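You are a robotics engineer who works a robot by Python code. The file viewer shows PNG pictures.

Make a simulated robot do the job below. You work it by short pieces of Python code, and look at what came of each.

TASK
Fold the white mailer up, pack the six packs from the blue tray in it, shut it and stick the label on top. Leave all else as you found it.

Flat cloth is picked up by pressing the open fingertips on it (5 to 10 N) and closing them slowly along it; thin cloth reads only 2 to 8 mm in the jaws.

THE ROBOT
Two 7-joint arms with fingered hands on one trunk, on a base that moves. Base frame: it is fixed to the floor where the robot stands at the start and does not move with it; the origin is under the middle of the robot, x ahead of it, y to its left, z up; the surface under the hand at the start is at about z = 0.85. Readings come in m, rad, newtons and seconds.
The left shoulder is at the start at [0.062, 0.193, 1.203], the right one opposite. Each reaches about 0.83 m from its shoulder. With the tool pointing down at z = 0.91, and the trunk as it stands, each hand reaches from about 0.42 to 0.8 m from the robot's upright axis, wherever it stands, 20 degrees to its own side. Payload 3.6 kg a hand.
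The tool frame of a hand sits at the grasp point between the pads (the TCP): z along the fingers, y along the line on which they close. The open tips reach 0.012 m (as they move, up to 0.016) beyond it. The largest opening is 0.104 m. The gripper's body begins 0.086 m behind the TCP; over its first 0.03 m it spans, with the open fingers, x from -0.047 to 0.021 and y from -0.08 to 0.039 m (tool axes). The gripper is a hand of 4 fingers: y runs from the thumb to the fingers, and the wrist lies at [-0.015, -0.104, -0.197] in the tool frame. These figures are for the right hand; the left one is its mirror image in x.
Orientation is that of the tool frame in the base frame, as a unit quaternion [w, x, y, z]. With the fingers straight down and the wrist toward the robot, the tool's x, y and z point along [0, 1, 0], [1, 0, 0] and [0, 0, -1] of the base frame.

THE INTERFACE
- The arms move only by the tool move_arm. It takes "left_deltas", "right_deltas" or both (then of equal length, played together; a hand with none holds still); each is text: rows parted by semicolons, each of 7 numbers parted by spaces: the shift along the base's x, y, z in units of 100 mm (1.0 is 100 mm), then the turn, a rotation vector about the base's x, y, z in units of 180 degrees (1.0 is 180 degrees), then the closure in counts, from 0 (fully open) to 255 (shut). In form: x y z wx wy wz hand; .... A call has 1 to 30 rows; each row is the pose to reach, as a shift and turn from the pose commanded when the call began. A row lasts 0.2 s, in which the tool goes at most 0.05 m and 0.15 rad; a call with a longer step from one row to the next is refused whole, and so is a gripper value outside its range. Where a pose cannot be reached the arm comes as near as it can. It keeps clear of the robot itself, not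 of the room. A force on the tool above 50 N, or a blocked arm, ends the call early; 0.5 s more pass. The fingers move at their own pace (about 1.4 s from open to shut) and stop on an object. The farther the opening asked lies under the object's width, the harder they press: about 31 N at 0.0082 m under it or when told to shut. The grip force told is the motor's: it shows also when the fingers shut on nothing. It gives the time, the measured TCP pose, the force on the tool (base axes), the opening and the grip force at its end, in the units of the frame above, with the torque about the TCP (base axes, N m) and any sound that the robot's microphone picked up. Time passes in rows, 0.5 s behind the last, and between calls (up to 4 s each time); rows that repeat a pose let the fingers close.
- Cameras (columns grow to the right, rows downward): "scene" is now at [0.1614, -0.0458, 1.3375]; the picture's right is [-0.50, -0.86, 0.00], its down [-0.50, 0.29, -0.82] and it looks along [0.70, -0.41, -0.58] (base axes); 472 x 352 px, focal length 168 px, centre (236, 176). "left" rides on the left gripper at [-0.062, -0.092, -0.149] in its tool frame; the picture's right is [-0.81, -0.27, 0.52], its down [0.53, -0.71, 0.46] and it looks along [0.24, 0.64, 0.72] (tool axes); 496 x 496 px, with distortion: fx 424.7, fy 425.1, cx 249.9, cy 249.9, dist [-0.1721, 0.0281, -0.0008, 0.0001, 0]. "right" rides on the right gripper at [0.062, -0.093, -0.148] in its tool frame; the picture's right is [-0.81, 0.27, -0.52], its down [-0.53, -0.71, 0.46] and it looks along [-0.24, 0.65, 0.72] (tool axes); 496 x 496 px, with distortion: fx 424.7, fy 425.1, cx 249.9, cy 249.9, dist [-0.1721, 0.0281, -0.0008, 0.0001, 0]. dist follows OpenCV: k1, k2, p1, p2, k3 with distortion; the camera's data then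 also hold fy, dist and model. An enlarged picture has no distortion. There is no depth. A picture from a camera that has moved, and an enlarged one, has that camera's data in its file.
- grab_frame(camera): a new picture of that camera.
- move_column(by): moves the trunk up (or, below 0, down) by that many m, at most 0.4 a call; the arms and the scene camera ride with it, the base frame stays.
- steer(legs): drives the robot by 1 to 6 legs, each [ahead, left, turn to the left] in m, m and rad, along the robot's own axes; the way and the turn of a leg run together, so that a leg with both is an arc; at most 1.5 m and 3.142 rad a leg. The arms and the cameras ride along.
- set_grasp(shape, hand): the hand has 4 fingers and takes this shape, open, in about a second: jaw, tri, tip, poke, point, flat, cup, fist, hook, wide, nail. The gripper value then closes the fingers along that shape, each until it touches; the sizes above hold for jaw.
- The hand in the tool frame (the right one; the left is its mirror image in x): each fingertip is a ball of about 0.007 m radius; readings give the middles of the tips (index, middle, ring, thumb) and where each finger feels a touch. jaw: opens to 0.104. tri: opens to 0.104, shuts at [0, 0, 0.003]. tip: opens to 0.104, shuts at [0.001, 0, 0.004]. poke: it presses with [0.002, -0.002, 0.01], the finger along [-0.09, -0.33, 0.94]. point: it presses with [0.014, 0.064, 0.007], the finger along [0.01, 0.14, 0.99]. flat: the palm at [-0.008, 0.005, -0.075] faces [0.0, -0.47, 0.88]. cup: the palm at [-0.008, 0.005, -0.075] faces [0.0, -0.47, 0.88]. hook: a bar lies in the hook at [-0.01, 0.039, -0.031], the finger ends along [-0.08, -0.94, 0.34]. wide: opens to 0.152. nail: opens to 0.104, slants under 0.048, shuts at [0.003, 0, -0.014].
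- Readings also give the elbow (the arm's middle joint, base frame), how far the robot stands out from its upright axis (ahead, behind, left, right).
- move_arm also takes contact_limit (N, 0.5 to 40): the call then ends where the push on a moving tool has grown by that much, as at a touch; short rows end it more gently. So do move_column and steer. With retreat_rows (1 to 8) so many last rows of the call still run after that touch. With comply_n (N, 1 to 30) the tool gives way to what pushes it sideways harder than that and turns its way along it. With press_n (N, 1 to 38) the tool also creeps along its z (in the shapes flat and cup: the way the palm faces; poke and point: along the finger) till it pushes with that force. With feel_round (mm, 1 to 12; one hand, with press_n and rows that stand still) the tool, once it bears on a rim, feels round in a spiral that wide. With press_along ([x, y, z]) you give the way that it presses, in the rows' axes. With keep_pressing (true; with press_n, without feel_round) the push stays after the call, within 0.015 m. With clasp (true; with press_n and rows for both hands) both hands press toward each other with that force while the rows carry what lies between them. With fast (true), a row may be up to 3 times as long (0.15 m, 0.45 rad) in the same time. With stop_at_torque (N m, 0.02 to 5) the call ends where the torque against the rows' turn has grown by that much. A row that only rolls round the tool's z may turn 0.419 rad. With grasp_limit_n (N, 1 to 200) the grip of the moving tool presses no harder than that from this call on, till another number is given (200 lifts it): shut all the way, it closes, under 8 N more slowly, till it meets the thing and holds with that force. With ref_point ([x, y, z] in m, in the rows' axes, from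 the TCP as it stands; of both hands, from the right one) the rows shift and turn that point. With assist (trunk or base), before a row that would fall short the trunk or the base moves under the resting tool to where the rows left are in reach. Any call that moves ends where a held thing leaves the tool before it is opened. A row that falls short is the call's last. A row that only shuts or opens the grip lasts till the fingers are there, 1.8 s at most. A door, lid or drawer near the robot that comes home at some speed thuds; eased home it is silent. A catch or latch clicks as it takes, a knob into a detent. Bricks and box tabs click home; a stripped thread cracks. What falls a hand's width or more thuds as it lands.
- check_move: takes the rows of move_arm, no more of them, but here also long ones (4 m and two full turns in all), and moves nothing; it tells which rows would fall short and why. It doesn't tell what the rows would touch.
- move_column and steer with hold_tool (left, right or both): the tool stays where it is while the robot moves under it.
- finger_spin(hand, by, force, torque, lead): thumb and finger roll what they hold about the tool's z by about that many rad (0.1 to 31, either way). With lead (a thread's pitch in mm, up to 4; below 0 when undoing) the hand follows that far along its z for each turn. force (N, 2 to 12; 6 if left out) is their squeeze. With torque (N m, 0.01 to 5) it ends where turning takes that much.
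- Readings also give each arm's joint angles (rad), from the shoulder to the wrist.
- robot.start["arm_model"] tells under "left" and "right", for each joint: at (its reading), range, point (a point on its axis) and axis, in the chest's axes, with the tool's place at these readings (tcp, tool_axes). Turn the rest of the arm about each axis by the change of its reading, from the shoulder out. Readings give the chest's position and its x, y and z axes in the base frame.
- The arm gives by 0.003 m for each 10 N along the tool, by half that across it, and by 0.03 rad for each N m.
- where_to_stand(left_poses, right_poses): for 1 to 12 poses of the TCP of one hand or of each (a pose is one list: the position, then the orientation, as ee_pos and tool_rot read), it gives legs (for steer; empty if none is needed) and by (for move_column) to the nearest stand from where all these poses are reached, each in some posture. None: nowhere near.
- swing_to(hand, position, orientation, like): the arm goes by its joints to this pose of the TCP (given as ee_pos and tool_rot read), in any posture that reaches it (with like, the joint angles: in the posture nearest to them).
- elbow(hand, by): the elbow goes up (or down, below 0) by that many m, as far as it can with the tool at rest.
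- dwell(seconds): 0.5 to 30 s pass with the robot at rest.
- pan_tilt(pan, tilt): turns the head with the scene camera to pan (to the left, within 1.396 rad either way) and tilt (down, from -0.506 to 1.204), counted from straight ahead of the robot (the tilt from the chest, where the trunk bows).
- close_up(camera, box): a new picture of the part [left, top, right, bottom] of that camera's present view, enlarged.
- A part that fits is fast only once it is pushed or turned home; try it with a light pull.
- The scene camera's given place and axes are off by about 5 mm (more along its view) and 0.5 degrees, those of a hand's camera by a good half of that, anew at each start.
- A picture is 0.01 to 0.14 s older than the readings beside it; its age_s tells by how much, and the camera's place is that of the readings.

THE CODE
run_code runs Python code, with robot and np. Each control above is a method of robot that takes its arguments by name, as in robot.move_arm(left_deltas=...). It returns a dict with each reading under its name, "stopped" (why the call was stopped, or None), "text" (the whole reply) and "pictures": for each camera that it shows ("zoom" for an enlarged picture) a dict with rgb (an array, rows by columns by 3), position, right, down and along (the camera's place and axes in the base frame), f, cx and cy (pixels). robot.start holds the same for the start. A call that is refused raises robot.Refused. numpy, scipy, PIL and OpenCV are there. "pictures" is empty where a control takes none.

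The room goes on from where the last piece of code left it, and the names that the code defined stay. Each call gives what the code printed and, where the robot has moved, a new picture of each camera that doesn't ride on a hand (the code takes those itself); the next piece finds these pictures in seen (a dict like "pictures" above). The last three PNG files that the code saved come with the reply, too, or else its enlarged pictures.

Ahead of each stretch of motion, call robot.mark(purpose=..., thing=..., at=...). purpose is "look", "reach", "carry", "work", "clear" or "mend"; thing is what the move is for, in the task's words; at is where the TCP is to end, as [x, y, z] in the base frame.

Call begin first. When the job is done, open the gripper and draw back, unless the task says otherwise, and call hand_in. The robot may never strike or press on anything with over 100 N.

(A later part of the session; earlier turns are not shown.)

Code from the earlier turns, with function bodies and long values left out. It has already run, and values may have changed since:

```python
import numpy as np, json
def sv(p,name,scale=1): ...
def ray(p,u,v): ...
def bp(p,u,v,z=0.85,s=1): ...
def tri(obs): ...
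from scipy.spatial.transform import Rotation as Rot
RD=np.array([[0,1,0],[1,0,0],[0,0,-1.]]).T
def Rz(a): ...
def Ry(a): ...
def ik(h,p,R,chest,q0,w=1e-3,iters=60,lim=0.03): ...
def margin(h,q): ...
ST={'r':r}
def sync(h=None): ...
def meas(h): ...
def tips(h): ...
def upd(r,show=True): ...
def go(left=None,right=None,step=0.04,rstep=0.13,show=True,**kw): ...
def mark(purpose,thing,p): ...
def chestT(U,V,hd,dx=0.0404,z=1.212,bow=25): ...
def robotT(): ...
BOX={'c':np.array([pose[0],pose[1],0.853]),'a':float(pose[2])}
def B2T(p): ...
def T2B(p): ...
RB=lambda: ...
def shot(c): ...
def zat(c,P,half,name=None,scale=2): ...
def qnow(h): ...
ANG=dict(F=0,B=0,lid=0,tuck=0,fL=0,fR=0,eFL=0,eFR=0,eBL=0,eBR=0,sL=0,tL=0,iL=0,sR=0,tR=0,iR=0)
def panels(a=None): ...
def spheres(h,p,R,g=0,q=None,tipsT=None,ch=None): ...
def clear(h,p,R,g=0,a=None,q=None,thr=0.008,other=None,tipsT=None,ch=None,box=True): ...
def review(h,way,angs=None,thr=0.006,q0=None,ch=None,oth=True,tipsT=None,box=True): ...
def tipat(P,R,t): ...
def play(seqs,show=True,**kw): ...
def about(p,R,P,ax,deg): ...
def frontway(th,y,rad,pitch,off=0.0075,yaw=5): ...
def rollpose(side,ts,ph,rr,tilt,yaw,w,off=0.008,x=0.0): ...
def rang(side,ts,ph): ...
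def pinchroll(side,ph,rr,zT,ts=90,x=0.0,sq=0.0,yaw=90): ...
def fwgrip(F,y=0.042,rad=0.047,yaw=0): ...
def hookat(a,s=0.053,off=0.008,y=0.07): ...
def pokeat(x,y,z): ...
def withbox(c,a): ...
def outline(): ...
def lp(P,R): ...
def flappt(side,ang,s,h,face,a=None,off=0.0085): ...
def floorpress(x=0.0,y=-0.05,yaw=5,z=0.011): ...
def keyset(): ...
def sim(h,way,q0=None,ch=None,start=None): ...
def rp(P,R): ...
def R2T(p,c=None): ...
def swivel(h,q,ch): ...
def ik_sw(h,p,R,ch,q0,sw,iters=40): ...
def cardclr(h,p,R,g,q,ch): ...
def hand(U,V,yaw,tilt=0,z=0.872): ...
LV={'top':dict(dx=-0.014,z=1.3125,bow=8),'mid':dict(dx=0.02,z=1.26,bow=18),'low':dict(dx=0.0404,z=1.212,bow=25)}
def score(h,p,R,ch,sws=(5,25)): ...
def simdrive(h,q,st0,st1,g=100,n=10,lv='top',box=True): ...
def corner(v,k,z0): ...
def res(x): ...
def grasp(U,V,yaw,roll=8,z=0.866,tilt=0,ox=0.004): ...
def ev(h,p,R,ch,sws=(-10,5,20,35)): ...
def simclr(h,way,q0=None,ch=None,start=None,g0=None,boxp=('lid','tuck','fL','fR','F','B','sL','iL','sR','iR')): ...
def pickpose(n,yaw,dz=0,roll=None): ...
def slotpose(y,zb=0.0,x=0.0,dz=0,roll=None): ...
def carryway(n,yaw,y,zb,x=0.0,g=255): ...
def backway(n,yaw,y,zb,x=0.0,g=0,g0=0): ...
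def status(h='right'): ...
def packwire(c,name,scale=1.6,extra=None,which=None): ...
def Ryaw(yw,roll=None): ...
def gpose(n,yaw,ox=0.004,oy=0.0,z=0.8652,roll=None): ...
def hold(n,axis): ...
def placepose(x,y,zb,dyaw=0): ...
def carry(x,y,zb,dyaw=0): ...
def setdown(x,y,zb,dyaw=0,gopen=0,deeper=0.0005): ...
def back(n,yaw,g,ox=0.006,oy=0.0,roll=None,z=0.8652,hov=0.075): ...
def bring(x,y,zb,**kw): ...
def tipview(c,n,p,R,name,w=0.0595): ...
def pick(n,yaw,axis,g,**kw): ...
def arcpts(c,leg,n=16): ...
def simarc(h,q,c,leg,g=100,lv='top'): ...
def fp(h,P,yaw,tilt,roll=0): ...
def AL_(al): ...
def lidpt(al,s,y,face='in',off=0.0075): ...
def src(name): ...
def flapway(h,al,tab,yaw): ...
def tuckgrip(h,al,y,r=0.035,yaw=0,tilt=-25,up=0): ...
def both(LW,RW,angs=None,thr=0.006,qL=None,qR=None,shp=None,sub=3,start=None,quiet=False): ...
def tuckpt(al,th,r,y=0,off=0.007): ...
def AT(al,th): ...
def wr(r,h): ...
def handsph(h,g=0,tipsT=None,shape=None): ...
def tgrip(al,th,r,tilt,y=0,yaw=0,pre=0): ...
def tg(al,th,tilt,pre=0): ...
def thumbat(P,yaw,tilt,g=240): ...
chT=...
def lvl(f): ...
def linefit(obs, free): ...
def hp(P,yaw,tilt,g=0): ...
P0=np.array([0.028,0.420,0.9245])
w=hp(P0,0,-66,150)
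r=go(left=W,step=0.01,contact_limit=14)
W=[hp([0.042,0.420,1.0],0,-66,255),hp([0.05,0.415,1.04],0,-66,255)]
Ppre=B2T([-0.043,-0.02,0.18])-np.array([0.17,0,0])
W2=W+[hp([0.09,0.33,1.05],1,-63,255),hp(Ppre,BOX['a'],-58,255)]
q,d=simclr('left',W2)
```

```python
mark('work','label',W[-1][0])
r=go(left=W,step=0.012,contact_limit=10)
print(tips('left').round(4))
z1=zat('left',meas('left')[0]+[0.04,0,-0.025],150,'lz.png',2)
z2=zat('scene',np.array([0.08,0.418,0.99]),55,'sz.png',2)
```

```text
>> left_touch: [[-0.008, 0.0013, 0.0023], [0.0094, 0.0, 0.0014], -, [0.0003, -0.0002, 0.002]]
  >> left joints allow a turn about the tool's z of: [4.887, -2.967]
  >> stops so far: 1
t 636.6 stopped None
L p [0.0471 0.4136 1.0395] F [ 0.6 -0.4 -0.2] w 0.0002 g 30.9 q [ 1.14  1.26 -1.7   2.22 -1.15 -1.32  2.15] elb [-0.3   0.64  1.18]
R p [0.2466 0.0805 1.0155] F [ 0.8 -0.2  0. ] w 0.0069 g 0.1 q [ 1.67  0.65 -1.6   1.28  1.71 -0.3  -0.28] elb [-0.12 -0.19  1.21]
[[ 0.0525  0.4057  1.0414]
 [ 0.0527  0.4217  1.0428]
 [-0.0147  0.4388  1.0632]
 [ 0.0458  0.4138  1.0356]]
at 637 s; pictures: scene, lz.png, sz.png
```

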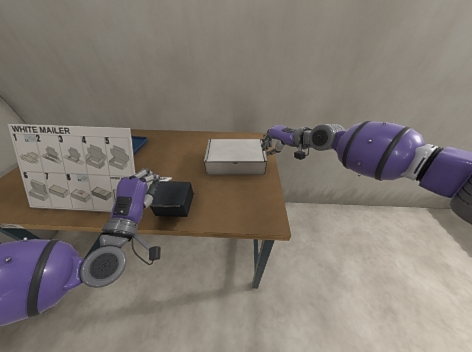

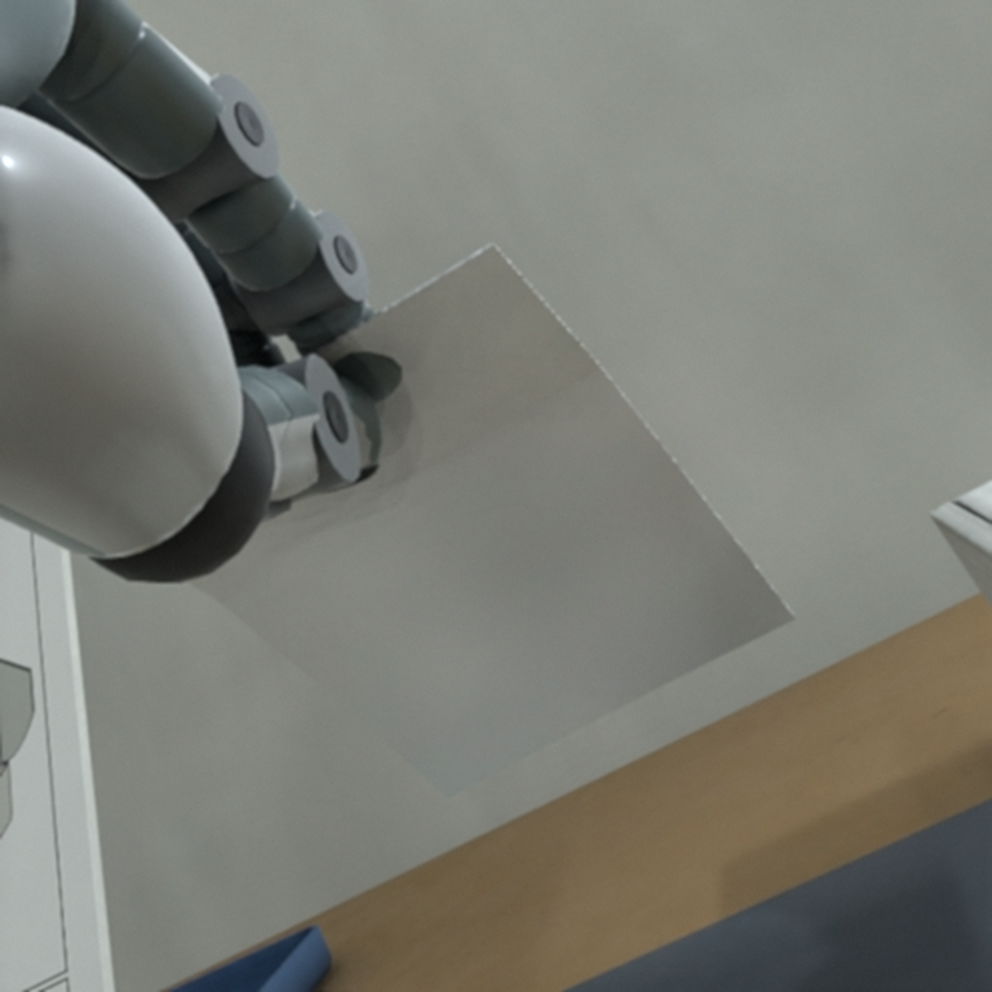

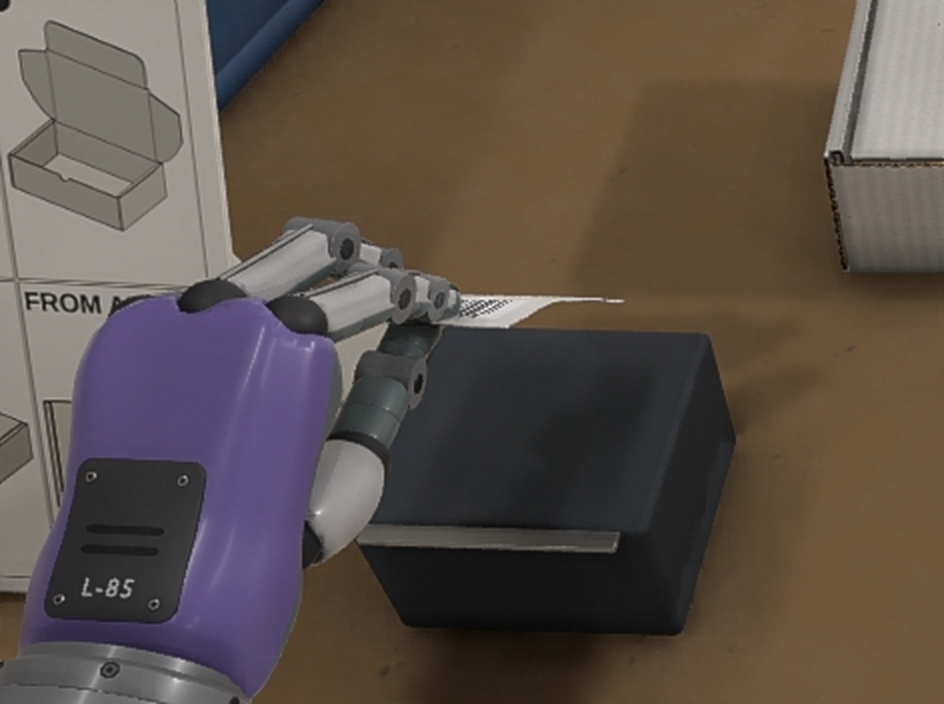

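```python
p,R=meas('left')
nR,e=tri([(z1,494,244,2),(z2,510,327,2)]); print('nR',nR.round(4),e,((nR-p)@R).round(4))
fR,e=tri([(z1,795,616,2),(z2,624,301,2)]); print('fR',fR.round(4),e,((fR-p)@R).round(4),np.linalg.norm(fR-nR))
o,d=ray(z1,452/2,796/2)
ts=np.linspace(0.1,0.4,3001); X=o+ts[:,None]*d; dd=np.linalg.norm(X-fR,axis=1)
i=np.argmin(abs(X[:,2]-fR[2])); print('same z',X[i].round(4),dd[i])
for i in np.where(np.diff(np.sign(dd-0.077)))[0]: print('fL',X[i].round(4),((X[i]-p)@R).round(4))
print('dir',np.degrees(np.arctan2(*(fR-nR)[[1,0]])),np.degrees(np.arctan2(-(fR-nR)[2],np.hypot(*(fR-nR)[:2]))))
# dispenser unchanged?
for u,v in((707,334),(655,530),(619,553)): print(bp(z2,u,v,0.9232,2).round(4))
LABh={'nR':(nR-p)@R,'fR':(fR-p)@R}
zc=zat('scene',np.array([0.06,0.6,0.90]),30,'card.png',2)
```

```text
nR [0.0427 0.3782 1.0444] [0.0017, 0.0017] [-0.0354  0.0027 -0.0058]
fR [0.1286 0.3799 0.9721] [0.0, 0.0] [-0.0333 -0.0282  0.102 ] 0.11220255881609015
same z [0.1198 0.4523 0.9721] 0.072932614672074
fL [0.0751 0.4348 0.98  ] [ 0.0213 -0.0429  0.0498]
fL [0.1312 0.4568 0.9701] [ 0.0436 -0.029   0.105 ]
dir 1.1058345878414055 40.07245539122305
[0.1588 0.3625 0.9232]
[0.0524 0.3566 0.9232]
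[0.041  0.3674 0.9232]
at 637 s; pictures: card.png
```

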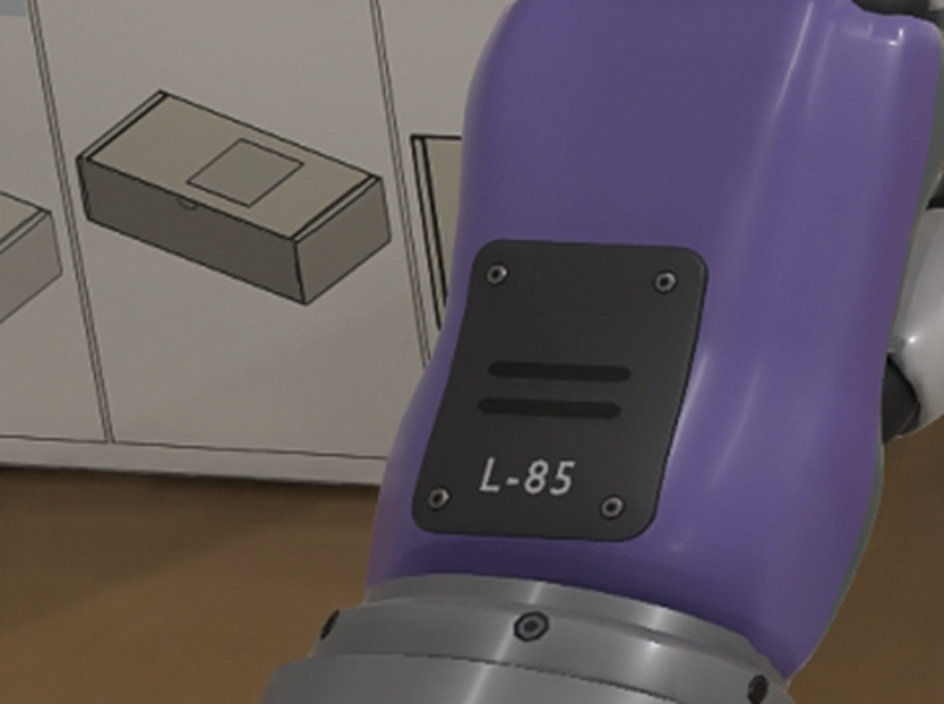

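```python
ch=chestT(-0.25,0.1645,-0.15,**LV['now'])
Ppre=B2T([-0.03,-0.024,0.185])-np.array([0.17,0,0])
Wc=[hp([0.08,0.33,1.045],1,-66,255),hp(Ppre,BOX['a']-1,-66,255)]
q,d=simclr('left',Wc); print(d)
review('left',Wc,thr=0.03)
print(simarc('left',q,robotT(),[0.17,0,0],255,'now'))
print(ANG)
for tilt in(-70,-66,-62,-58,-54,-50):
    for z,g in((0.10,255),(0.105,220)):
        w=hp(B2T([-0.044,-0.024,z]),BOX['a']-1,tilt,g); qq,e=ik('left',w[0],w[1],ch,q)
        print(tilt,z,g,round(e,4),margin('left',qq).min().round(2),clear('left',*w,None,qq,0.02,None,None,ch))
```

```text
{'m': 0.3, 'e': 0.0, 'sw': -16}
0 [-0.286  0.147  0.193] m0.34  {}
1 [-0.202 -0.013  0.186] m0.58  {}
{'table': 0.12, 'disp': 0.075, 'label': 0.083, 'card': 0.11, 'wall': 0.479, 'lid': 0.09, 'tuck': 0.092, 'fL': 0.157, 'fR': 0.13, 'F': 0.095, 'sR': 0.135, 'sL': 0.155}
{'F': 84.85459921269634, 'B': 88.95226380988782, 'lid': 90.04773619011218, 'tuck': 90, 'fL': 95.0440434885079, 'fR': 94.02983440789077, 'eFL': 90, 'eFR': 90, 'eBL': 90, 'eBR': 90, 'sL': 90, 'tL': 90.0, 'iL': 90.0, 'sR': 90, 'tR': 90, 'iR': 90}
-70 0.1 255 0.0 0.54 {'table:wrist': 19, 'disp:forearm': 23, 'disp:elbow': 26, 'label:elbow': 30, 'F:thenar': 10, 'F:thumb': 10, 'lid:indexTip': 18, 'lid:middleTip': 18, 'lid:thenar': 14, 'lid:thumb': 5, 'lid:thumbTip': 5, 'tuck:thenar': 14, 'tuck:thumb': 6}
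-70 0.105 220 0.0 0.54 {'disp:forearm': 25, 'disp:elbow': 29, 'F:thenar': 13, 'F:thumb': 11, 'lid:thenar': 16, 'lid:thumb': 3, 'lid:thumbTip': 3, 'tuck:thenar': 16, 'tuck:thumb': 7}
-66 0.1 255 0.0 0.57 {'disp:forearm': 28, 'F:thenar': 14, 'F:thumb': 13, 'lid:indexTip': 18, 'lid:middleTip': 18, 'lid:thenar': 17, 'lid:thumb': 5, 'lid:thumbTip': 5, 'tuck:thenar': 17, 'tuck:thumb': 9}
-66 0.105 220 0.0 0.56 {'disp:forearm': 30, 'F:thenar': 17, 'F:thumb': 14, 'lid:thenar': 19, 'lid:thumb': 4, 'lid:thumbTip': 3, 'tuck:thenar': 19, 'tuck:thumb': 9}
-62 0.1 255 0.0 0.59 {'F:thenar': 18, 'F:thumb': 16, 'lid:indexTip': 18, 'lid:middleTip': 18, 'lid:thenar': 20, 'lid:thumb': 6, 'lid:thumbTip': 5, 'tuck:thumb': 11}
-62 0.105 220 0.0 0.58 {'F:thumb': 17, 'lid:thumb': 5, 'lid:thumbTip': 4, 'tuck:thumb': 11}
-58 0.1 255 0.0 0.61 {'F:thumb': 19, 'lid:indexTip': 18, 'lid:middleTip': 18, 'lid:thumb': 7, 'lid:thumbTip': 5, 'tuck:thumb': 14}
-58 0.105 220 0.0001 0.6 {'F:thumb': 20, 'lid:thumb': 6, 'lid:thumbTip': 4, 'tuck:thumb': 13}
-54 0.1 255 0.0 0.62 {'lid:indexTip': 17, 'lid:middleTip': 17, 'lid:thumb': 8, 'lid:thumbTip': 6, 'tuck:thumb': 16}
-54 0.105 220 0.0 0.62 {'lid:thumb': 7, 'lid:thumbTip': 5, 'tuck:thumb': 15}
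-50 0.1 255 0.0 0.63 {'lid:indexTip': 17, 'lid:middleTip': 17, 'lid:thumb': 9, 'lid:thumbTip': 6, 'tuck:thumb': 17}
-50 0.105 220 0.0 0.63 {'lid:thumb': 9, 'lid:thumbTip': 5, 'tuck:thumb': 17}
at 637 s; pictures: none, as the robot has not moved
```

```python
mark('carry','label',B2T([-0.03,-0.024,0.185]))
r=go(left=Wc,step=0.03,show=False)
if not r.get('bad'):
    r=robot.steer(legs=[[0.17,0,0]]); upd(r); print(r['stopped']); sync(); print(robotT())
    print(T2B(meas('left')[0]).round(4),T2B(meas('right')[0]).round(4))
    z1=zat('left',meas('left')[0]+[0.04,0,-0.04],200,'lz.png',2)
    z2=zat('scene',B2T([0,0,0.1]),75,'sz.png',2)
    pr=shot('right'); sv(pr,'r.png',2)
```

```text
>> left_touch: [[-0.0081, 0.0009, 0.0027], [0.0094, -0.0004, 0.0024], -, [0.0003, -0.0001, 0.0023]]
  >> stops so far: 1
t 640.7 stopped None
L p [0.3479 0.1753 1.0386] F [ 0.1  0.7 -0.1] w 0.0002 g 30.7 q [ 1.24  0.39 -1.56  1.69 -0.87 -1.43  1.76] elb [0.04 0.45 1.08]
R p [0.425  0.0822 1.0138] F [ 0.7  0.7 -0.3] w 0.0069 g 0.0 q [ 1.67  0.65 -1.6   1.27  1.72 -0.3  -0.29] elb [ 0.06 -0.19  1.21]
None
[-0.2453  0.1663  0.1935]
[-0.0259 -0.0247  0.1856] [ 0.0452 -0.1225  0.1608]
at 641 s; pictures: scene, lz.png, sz.png, r.png
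```

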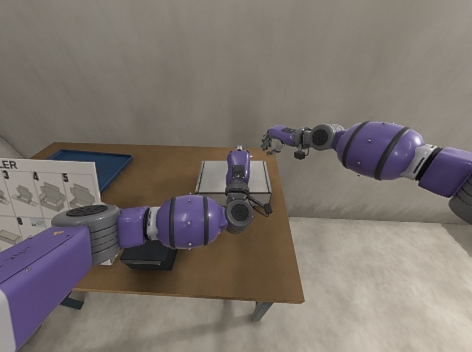

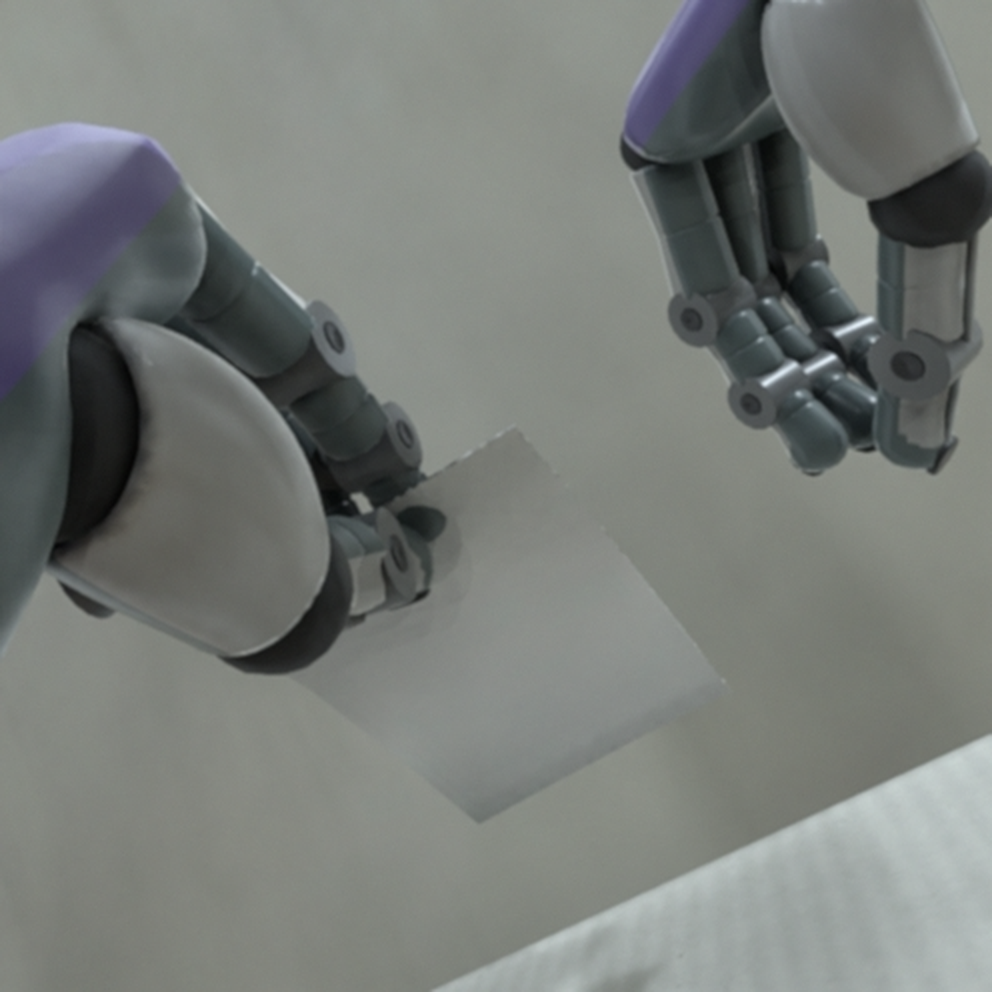

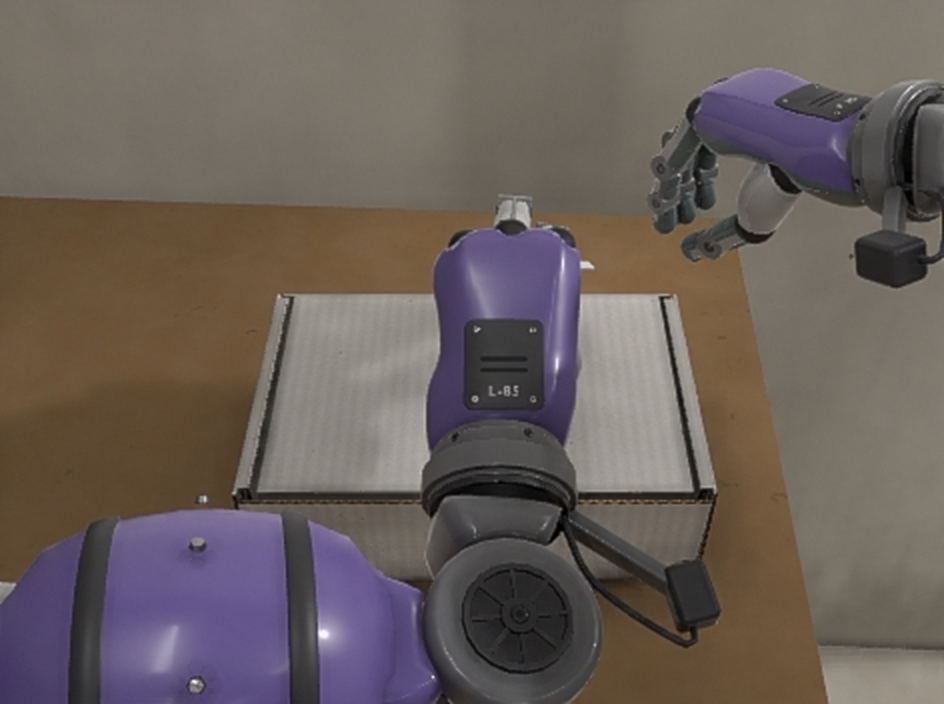

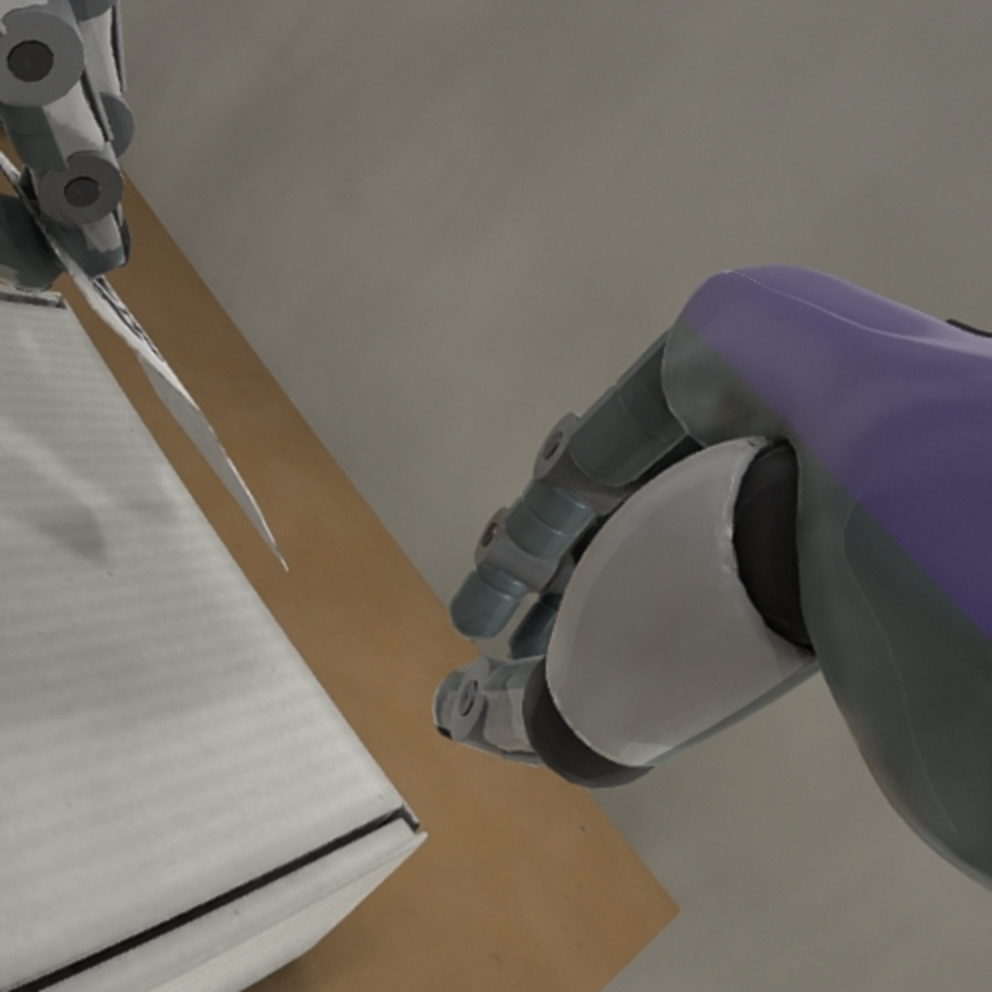

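```python
for nm,(u,v) in dict(BL=(294,294),BR=(659,295),FR=(693,492),FL=(257,492)).items(): print(nm,T2B(bp(z2,u,v,0.932,2)).round(4))
for nm,(u,v) in dict(BL=(277,294),BR=(677,296),FR=(717,496),FL=(234,494)).items(): print('rim',nm,T2B(bp(z2,u,v,0.933,2)).round(4))
X,e=tri([(z2,659,295,2),(pr,404,808,2)]); print('BR lid',T2B(X).round(4),e)
X,e=tri([(z2,677,296,2),(pr,427,834,2)]); print('BR rim',T2B(X).round(4),e)
X,e=tri([(z2,277,294,2),(pr,62,293,2)]); print('BL rim',T2B(X).round(4),e)
p,R=meas('left')
fR,e=tri([(z1,725,682,2),(pr,287,571,2)]); print('fR',T2B(fR).round(4),e,((fR-p)@R).round(4))
nR,e=tri([(z1,513,425,2),(z2,594,266,2)]); print('nR',T2B(nR).round(4),e,((nR-p)@R).round(4))
o,d=ray(z1,479/2,823/2); X=o+ts[:,None]*d; dd=np.linalg.norm(X-fR,axis=1)
for i in np.where(np.diff(np.sign(dd-0.077)))[0]: print('fL',T2B(X[i]).round(4),((X[i]-p)@R).round(4))
PN=panels(); M,poly=PN['lid']; print([(M@np.r_[a,0,1])[:3].round(4) for a in poly])
```

```text
BL [0.088  0.1224 0.079 ]
BR [ 0.0848 -0.1239  0.079 ]
FR [-0.0897 -0.1205  0.079 ]
FL [-0.0872  0.1219  0.079 ]
rim BL [0.0868 0.1336 0.08  ]
rim BR [ 0.0824 -0.1357  0.08  ]
rim FR [-0.0936 -0.1331  0.08  ]
rim FL [-0.0894  0.1341  0.08  ]
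BR lid [ 0.0885 -0.1247  0.0763] [0.0001, 0.0001]
BR rim [ 0.0847 -0.1358  0.0795] [0.0011, 0.0011]
BL rim [0.0916 0.1346 0.0773] [0.0009, 0.0009]
fR [ 0.0601 -0.0613  0.119 ] [0.0011, 0.0011] [-0.0349 -0.0248  0.1064]
nR [-0.0286 -0.061   0.1893] [0.0016, 0.0016] [-0.0364  0.0025 -0.0033]
fL [ 0.0096 -0.0034  0.1246] [ 0.022  -0.041   0.0571]
fL [0.0602 0.0156 0.116 ] [ 0.042  -0.0281  0.1064]
[array([ 0.0881, -0.1224,  0.0755]), array([-0.0817, -0.1224,  0.0785]), array([-0.0817,  0.1224,  0.0785]), array([0.0881, 0.1224, 0.0755])]
at 641 s; pictures: none, as the robot has not moved
```

```python
def tripod(P,yaw,tilt=-3,g=255):
    # centre of index/middle/thumb tip triangle at P
    R=RB()@Rz(yaw)@Ry(tilt)@RD; return (np.asarray(P)-R@np.array([-0.002,0.002,0.0037]),R,g)
ya=BOX['a']-1; yL=-0.022
LW=[hp(B2T([-0.027,yL,0.146]),ya,-66,255),hp(B2T([-0.0386,yL,0.128]),ya,-66,255),hp(B2T([-0.045,yL,0.113]),ya,-65,255),hp(B2T([-0.048,yL,0.102]),ya,-64,255)]
pc,Rc=meas('right'); Rr=RB().T@Rc@RD.T; print('right now',Rot.from_matrix(Rr).as_euler('ZYX',degrees=True).round(1))
ch=chT(); qL=qnow('left')
for w in LW: qL,e=ik('left',w[0],w[1],ch,qL)
SL=spheres('left',*LW[-1],qL)
for yaw in(20,35,50,65,80):
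  for tilt in(-3,-12):
    out=[]
    q=qnow('right')
    w=tripod(B2T([0.043,-0.02,0.084]),yaw,tilt); q,e=ik('right',w[0],w[1],ch,q)
    SR=spheres('right',*w,q)
    D=np.linalg.norm(SL[0][:,None]-SR[0][None],axis=2)-SL[1][:,None]-SR[1][None]; i,j=np.unravel_index(D.argmin(),D.shape)
    m=[]
    for x,y in((0.047,0.005),(0.047,-0.045),(-0.047,0.005),(-0.047,-0.045)):
        w2=tripod(B2T([x,y,0.084]),yaw,tilt); q2,e2=ik('right',w2[0],w2[1],ch,q); m.append((round(float(margin('right',q2).min()),2),round(float(e2),3)))
    print(yaw,tilt,round(e,4),margin('right',q).min().round(2),'hh',int(D.min()*1000),SL[2][i],SR[2][j],m)
```

```text
right now [ 37.8 -25.2   0.3]
20 -3 0.0 0.58 hh 43 middleP camera [(0.5, 0.0), (0.63, 0.0), (0.58, 0.0), (0.57, 0.0)]
20 -12 0.0 0.69 hh 21 middleP camera [(0.61, 0.0), (0.74, 0.0), (0.81, 0.0), (0.8, 0.0)]
35 -3 0.0 0.59 hh 43 middleP camera [(0.51, 0.0), (0.64, 0.0), (0.52, 0.0), (0.53, 0.0)]
35 -12 0.0 0.68 hh 23 palm camera [(0.62, 0.0), (0.7, 0.0), (0.72, 0.0), (0.7, 0.0)]
50 -3 0.0001 0.54 hh 51 indexP camera [(0.44, 0.0), (0.58, 0.0), (0.67, 0.0), (0.72, 0.0)]
50 -12 0.0 0.66 hh 41 palm camera [(0.59, 0.0), (0.7, 0.0), (0.67, 0.0), (0.73, 0.0)]
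65 -3 0.0077 0.06 hh 61 indexTip thumb [(0.03, 0.013), (0.27, 0.01), (0.03, 0.062), (0.03, 0.066)]
65 -12 0.0001 0.31 hh 59 indexTip thenar [(0.09, 0.004), (0.19, 0.001), (0.84, 0.0), (0.95, 0.0)]
80 -3 0.0305 0.03 hh 66 indexTip thumb [(0.03, 0.036), (0.03, 0.032), (0.03, 0.038), (0.03, 0.042)]
80 -12 0.0286 0.03 hh 65 middleTip index [(0.03, 0.034), (0.03, 0.031), (0.03, 0.04), (0.03, 0.042)]
at 641 s; pictures: none, as the robot has not moved
```

```python
RW=[tripod(B2T([0.045,-0.115,0.15]),39,-17,245),tripod(B2T([0.045,-0.10,0.135]),40,-11,250),tripod(B2T([0.044,-0.07,0.12]),41,-6,255),tripod(B2T([0.043,-0.035,0.108]),42,-3,255)]
qL,qR=both(LW,RW,thr=0.02)
```

```text
0 L [-0.03  -0.022  0.147] m0.58 {} | R [ 0.041 -0.115  0.153] m0.91 {} 
1 L [-0.041 -0.022  0.129] m0.56 {} | R [ 0.042 -0.1    0.138] m0.89 {} 
2 L [-0.048 -0.022  0.114] m0.56 {'lid:thumb': 19, 'lid:thumbTip': 18} | R [ 0.041 -0.07   0.123] m0.77 {} 
3 L [-0.051 -0.022  0.103] m0.56 {'lid:thumb': 8, 'lid:thumbTip': 7, 'tuck:thumb': 12, 'disp:forearm': 28, 'F:thumb': 16, 'F:thenar': 19} | R [ 0.04  -0.035  0.112] m0.64 {}
at 641 s; pictures: none, as the robot has not moved
```

```python
mark('carry','label',LW[-1][0])
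r=go(left=LW,right=RW,step=0.012,rstep=0.06)
z1=zat('left',meas('left')[0]+[0.05,0,-0.02],200,'lz.png',2)
z2=zat('scene',B2T([0,0,0.1]),60,'sz.png',2)
pr=shot('right'); sv(pr,'r.png',2)
```

```text
>> left_touch: [[-0.0116, -0.0005, 0.0027], [0.0089, 0.0004, 0.0019], -, [-0.0009, -0.0014, 0.0019]]
  >> left joints allow a turn about the tool's z of: [5.411, -2.269]
  >> right joints allow a turn about the tool's z of: [0.0, -0.349]
  >> stops so far: 1
t 643.8 stopped None
L p [0.3204 0.1775 0.9569] F [ 0.6  0.1 -0.1] w 0.0002 g 31.0 q [ 1.11  0.35 -1.62  1.54 -0.99 -1.44  1.9 ] elb [0.01 0.44 1.05]
R p [0.4116 0.1704 0.9673] F [-0.5  1.   0.1] w 0.0 g 30.8 q [ 1.73  0.24 -1.68  0.88  1.69 -0.68 -0.22] elb [ 0.1  -0.07  1.22]
at 644 s; pictures: scene, lz.png, sz.png, r.png
```

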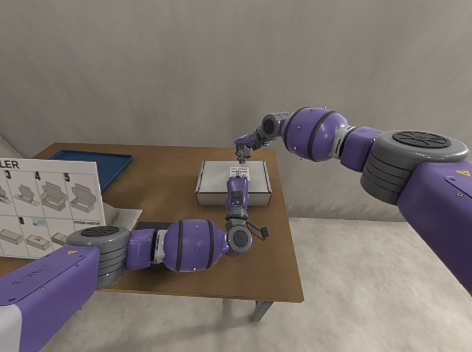

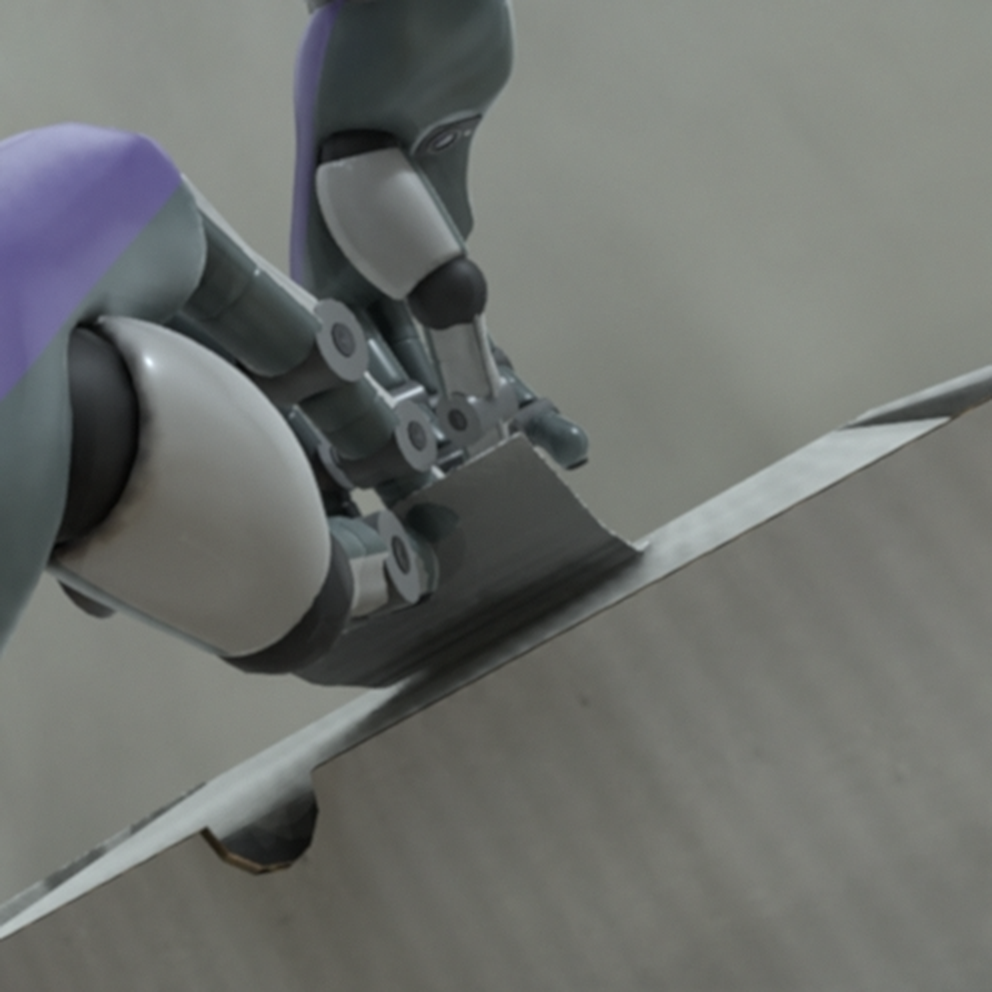

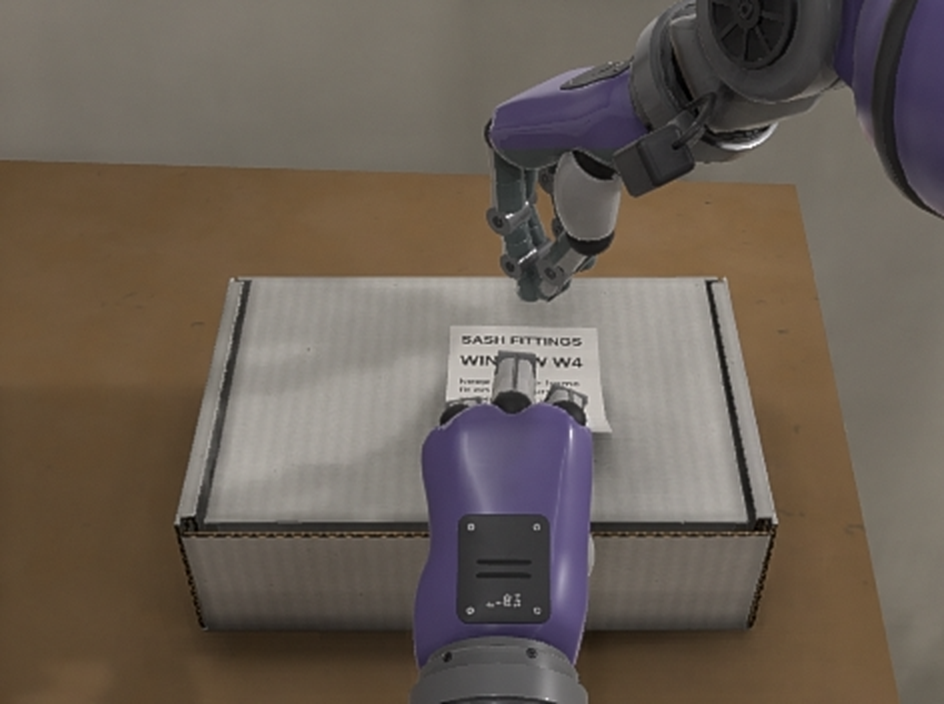

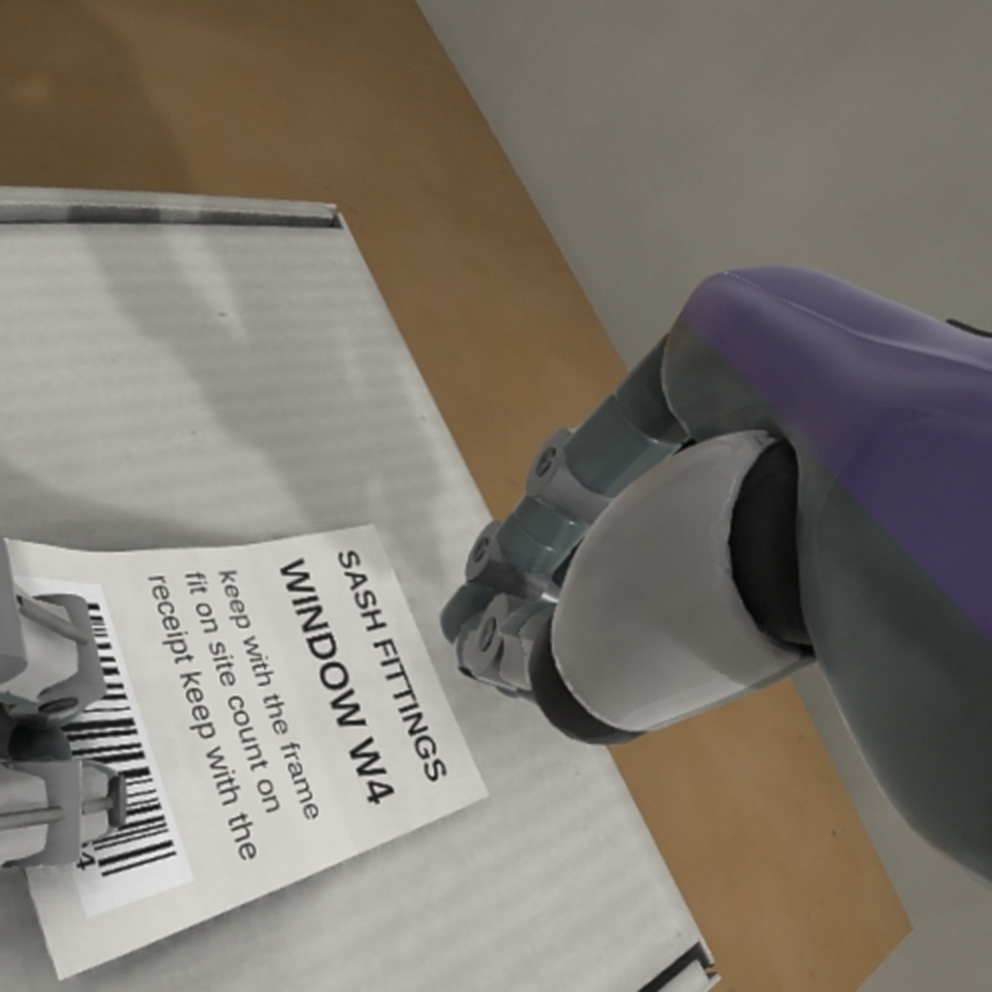

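```python
for nm,a,b in(('fL',(450,325),(374,525)),('fR',(597,328),(488,796)),('nR',(611,433),(60,979)),('lidBL',(251,278),(343,227)),('lidBR',(705,279),(697,944))):
    X,e=tri([(z2,*a,2),(pr,*b,2)]); print(nm,T2B(X).round(4),e,T2B(bp(z2,*a,0.930,2)).round(4),T2B(bp(pr,*b,0.930,2)).round(4))
for nm,a in(('FL',(205,521)),('FR',(748,521))): print(nm,T2B(bp(z2,*a,0.930,2)).round(4))
print(T2B(tips('right')).round(4))
```

```text
fL [0.0521 0.0146 0.0752] [0.0006, 0.0006] [0.0492 0.0141 0.077 ] [0.0514 0.0144 0.077 ]
fR [ 0.0494 -0.0625  0.0744] [0.0006, 0.0006] [ 0.0462 -0.0627  0.077 ] [ 0.0478 -0.0619  0.077 ]
nR [-0.0586 -0.0594  0.1049] [0.0007, 0.0007] [-0.031  -0.0641  0.077 ] [-0.0553 -0.059   0.077 ]
lidBL [0.0891 0.1228 0.0778] [0.0004, 0.0004] [0.0894 0.1228 0.077 ] [0.0904 0.1241 0.077 ]
lidBR [ 0.092  -0.1252  0.0724] [0.0004, 0.0004] [ 0.0866 -0.1244  0.077 ] [ 0.0874 -0.1231  0.077 ]
FL [-0.0849  0.1225  0.077 ]
FR [-0.0873 -0.1215  0.077 ]
[[ 0.0391 -0.0253  0.11  ]
 [ 0.0429 -0.0369  0.1118]
 [ 0.0581 -0.0509  0.1141]
 [ 0.0383 -0.0313  0.1153]]
at 644 s; pictures: none, as the robot has not moved
```

```python
Lw=hp(B2T([-0.041,-0.0215,0.102]),ya+1.5,-64,255)
Rw=tripod(B2T([0.044,-0.021,0.096]),42,-2,242)
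both([Lw],[Rw],thr=0.02)
mark('carry','label',Lw[0])
r=go(left=[Lw],right=[Rw],step=0.008,rstep=0.06)
z2=zat('scene',B2T([0,0,0.1]),60,'sz.png',2)
pr=shot('right'); sv(pr,'r.png',2)
print(T2B(tips('right')).round(4))
```

```text
0 L [-0.044 -0.022  0.103] m0.57 {'F:thenar': 18, 'F:thumb': 16, 'lid:thumb': 8, 'lid:thumbTip': 7, 'tuck:thumb': 12, 'lid:thenar': 18, 'tuck:thenar': 19} | R [ 0.041 -0.021  0.1  ] m0.55 {'lid:indexTip': 10, 'lid:middleTip': 10, 'lid:thumbTip': 10, 'lid:index': 15, 'lid:ringTip': 14, 'lid:middle': 17, 'lid:ring': 19, 'lid:thumb': 17} 
  >> left_touch: [[-0.0058, 0.0027, 0.0037], [0.0083, -0.0011, 0.0025], -, [0.0011, -0.0003, 0.0018]]
  >> left joints allow a turn about the tool's z of: [2.443, -2.094]
  >> right joints allow a turn about the tool's z of: [0.0, -0.175]
  >> stops so far: 1
t 644.8 stopped None
L p [0.3269 0.1773 0.9581] F [0.2 1.2 0.3] w 0.0002 g 23.1 q [ 1.11  0.33 -1.61  1.51 -0.98 -1.44  1.9 ] elb [0.01 0.43 1.05]
R p [0.411  0.1845 0.9525] F [ 0.3 -0.4 -0.6] w 0.0035 g 0.1 q [ 1.72  0.18 -1.72  0.81  1.72 -0.67 -0.23] elb [ 0.1  -0.05  1.21]
[[ 0.0412 -0.0083  0.0963]
 [ 0.0529 -0.0208  0.096 ]
 [ 0.0632 -0.0326  0.1004]
 [ 0.031  -0.0259  0.0967]]
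at 645 s; pictures: scene, sz.png, r.png
```

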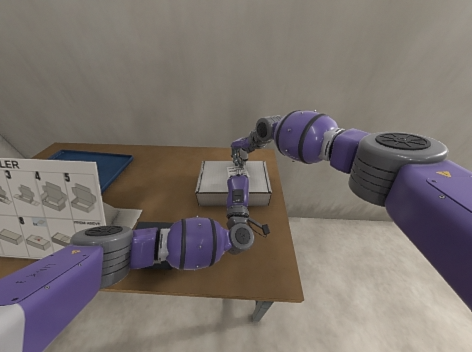

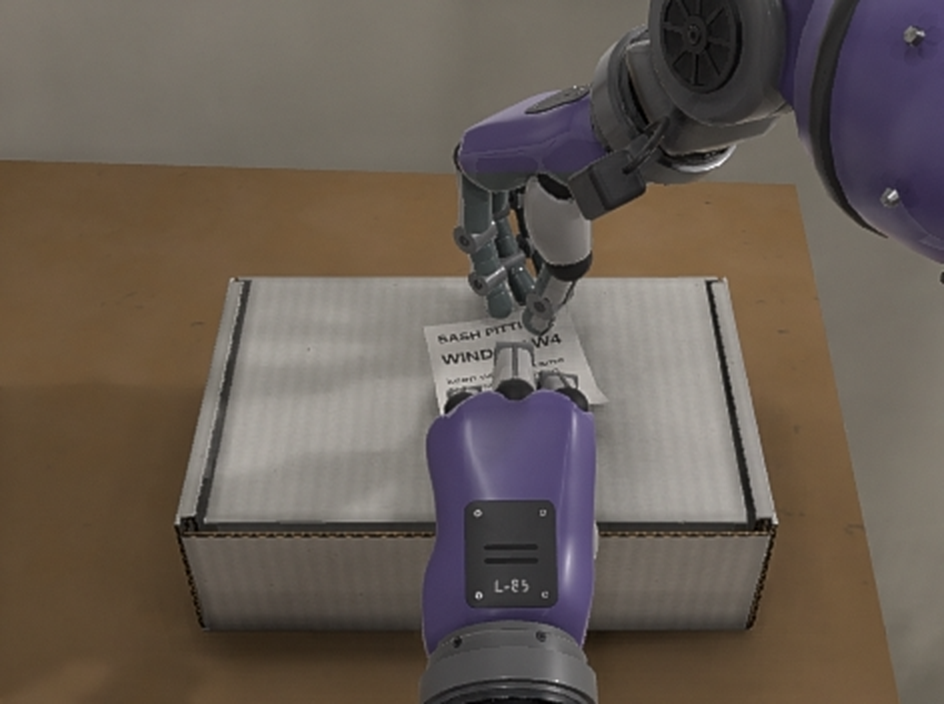

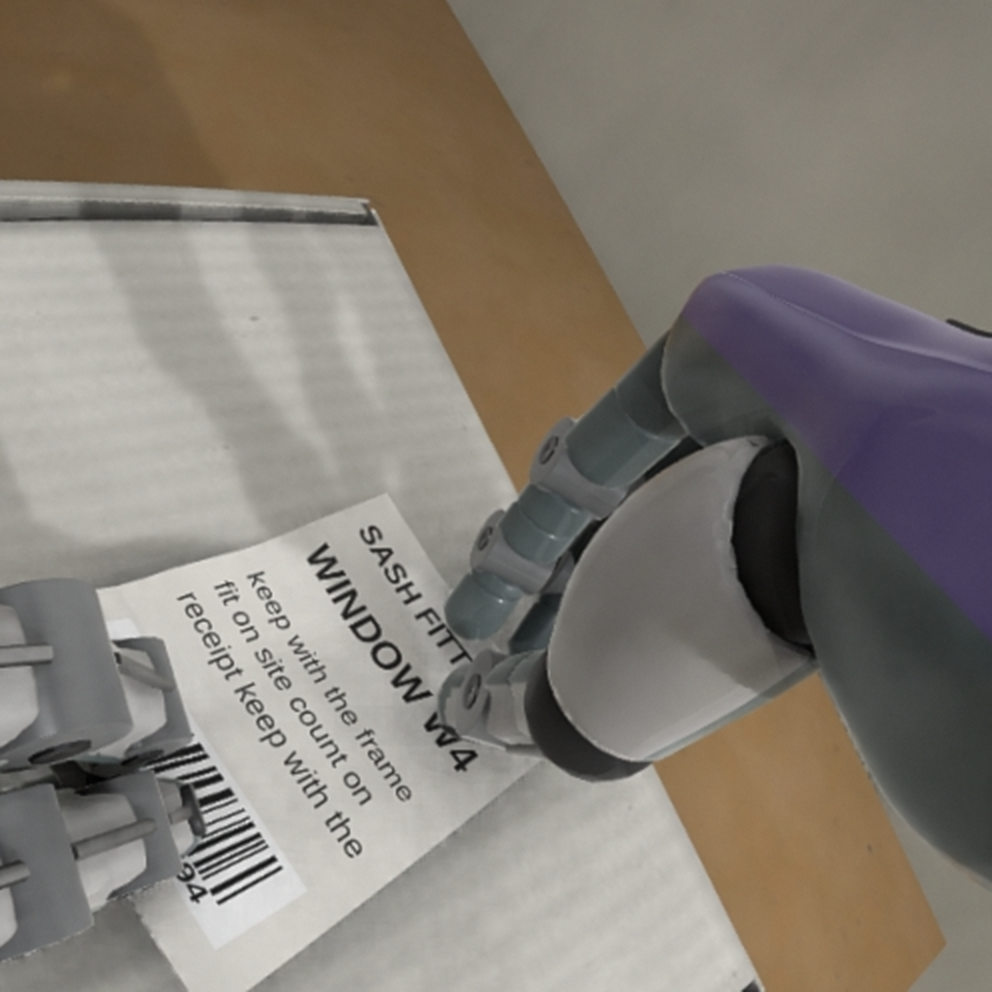

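```python
X1,e=tri([(z2,424,326,2),(pr,387,493,2)]); print('fL',T2B(X1).round(4),e)
a=bp(pr,387,493,0.929,2); b=bp(pr,447,590,0.929,2); print('far edge',T2B(a).round(4),T2B(b).round(4),np.degrees(np.arctan2((T2B(b)-T2B(a))[0],-(T2B(b)-T2B(a))[1])))
a=bp(z2,424,326,0.929,2); b=bp(z2,519,319,0.929,2); print('far edge',T2B(a).round(4),T2B(b).round(4),np.degrees(np.arctan2((T2B(b)-T2B(a))[0],-(T2B(b)-T2B(a))[1])))
a=bp(pr,535,765,0.929,2); b=bp(pr,400,868,0.929,2); print('right edge',T2B(a).round(4),T2B(b).round(4),np.degrees(np.arctan2(*(T2B(a)-T2B(b))[[1,0]])))
print(ST['r']['left_fingertips'],ST['r']['left_touch'])
p,R=meas('left'); print(T2B(p),Rot.from_matrix(RB().T@R@RD.T).as_euler('ZYX',degrees=True).round(1))
z1=zat('left',meas('left')[0]+[0.03,0,-0.01],130,'lz.png',2)
z3=zat('scene',B2T([0,-0.02,0.1]),28,'sz.png',2)
pr2=shot('right'); sv(pr2,'r.png',2)
```

```text
fL [0.0495 0.0283 0.0774] [0.001, 0.001]
far edge [0.0515 0.0298 0.076 ] [0.056  0.0003 0.076 ] 8.5417839269706
far edge [0.0498 0.0277 0.076 ] [ 0.0551 -0.0222  0.076 ] 5.9848320486215965
right edge [ 0.0574 -0.0485  0.076 ] [ 0.0129 -0.0551  0.076 ] 8.464389946340052
[[-0.0059, 0.0025, 0.0031], [0.0086, 0.0029, 0.0019], [0.0249, -0.0036, -0.0662], [-0.0001, -0.0052, 0.0022]] [[-0.0058, 0.0027, 0.0037], [0.0083, -0.0011, 0.0025], None, [0.0011, -0.0003, 0.0018]]
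[-0.0466 -0.0214  0.1051] [  0.5 -64.3  -0.1]
at 645 s; pictures: lz.png, sz.png, r.png
```

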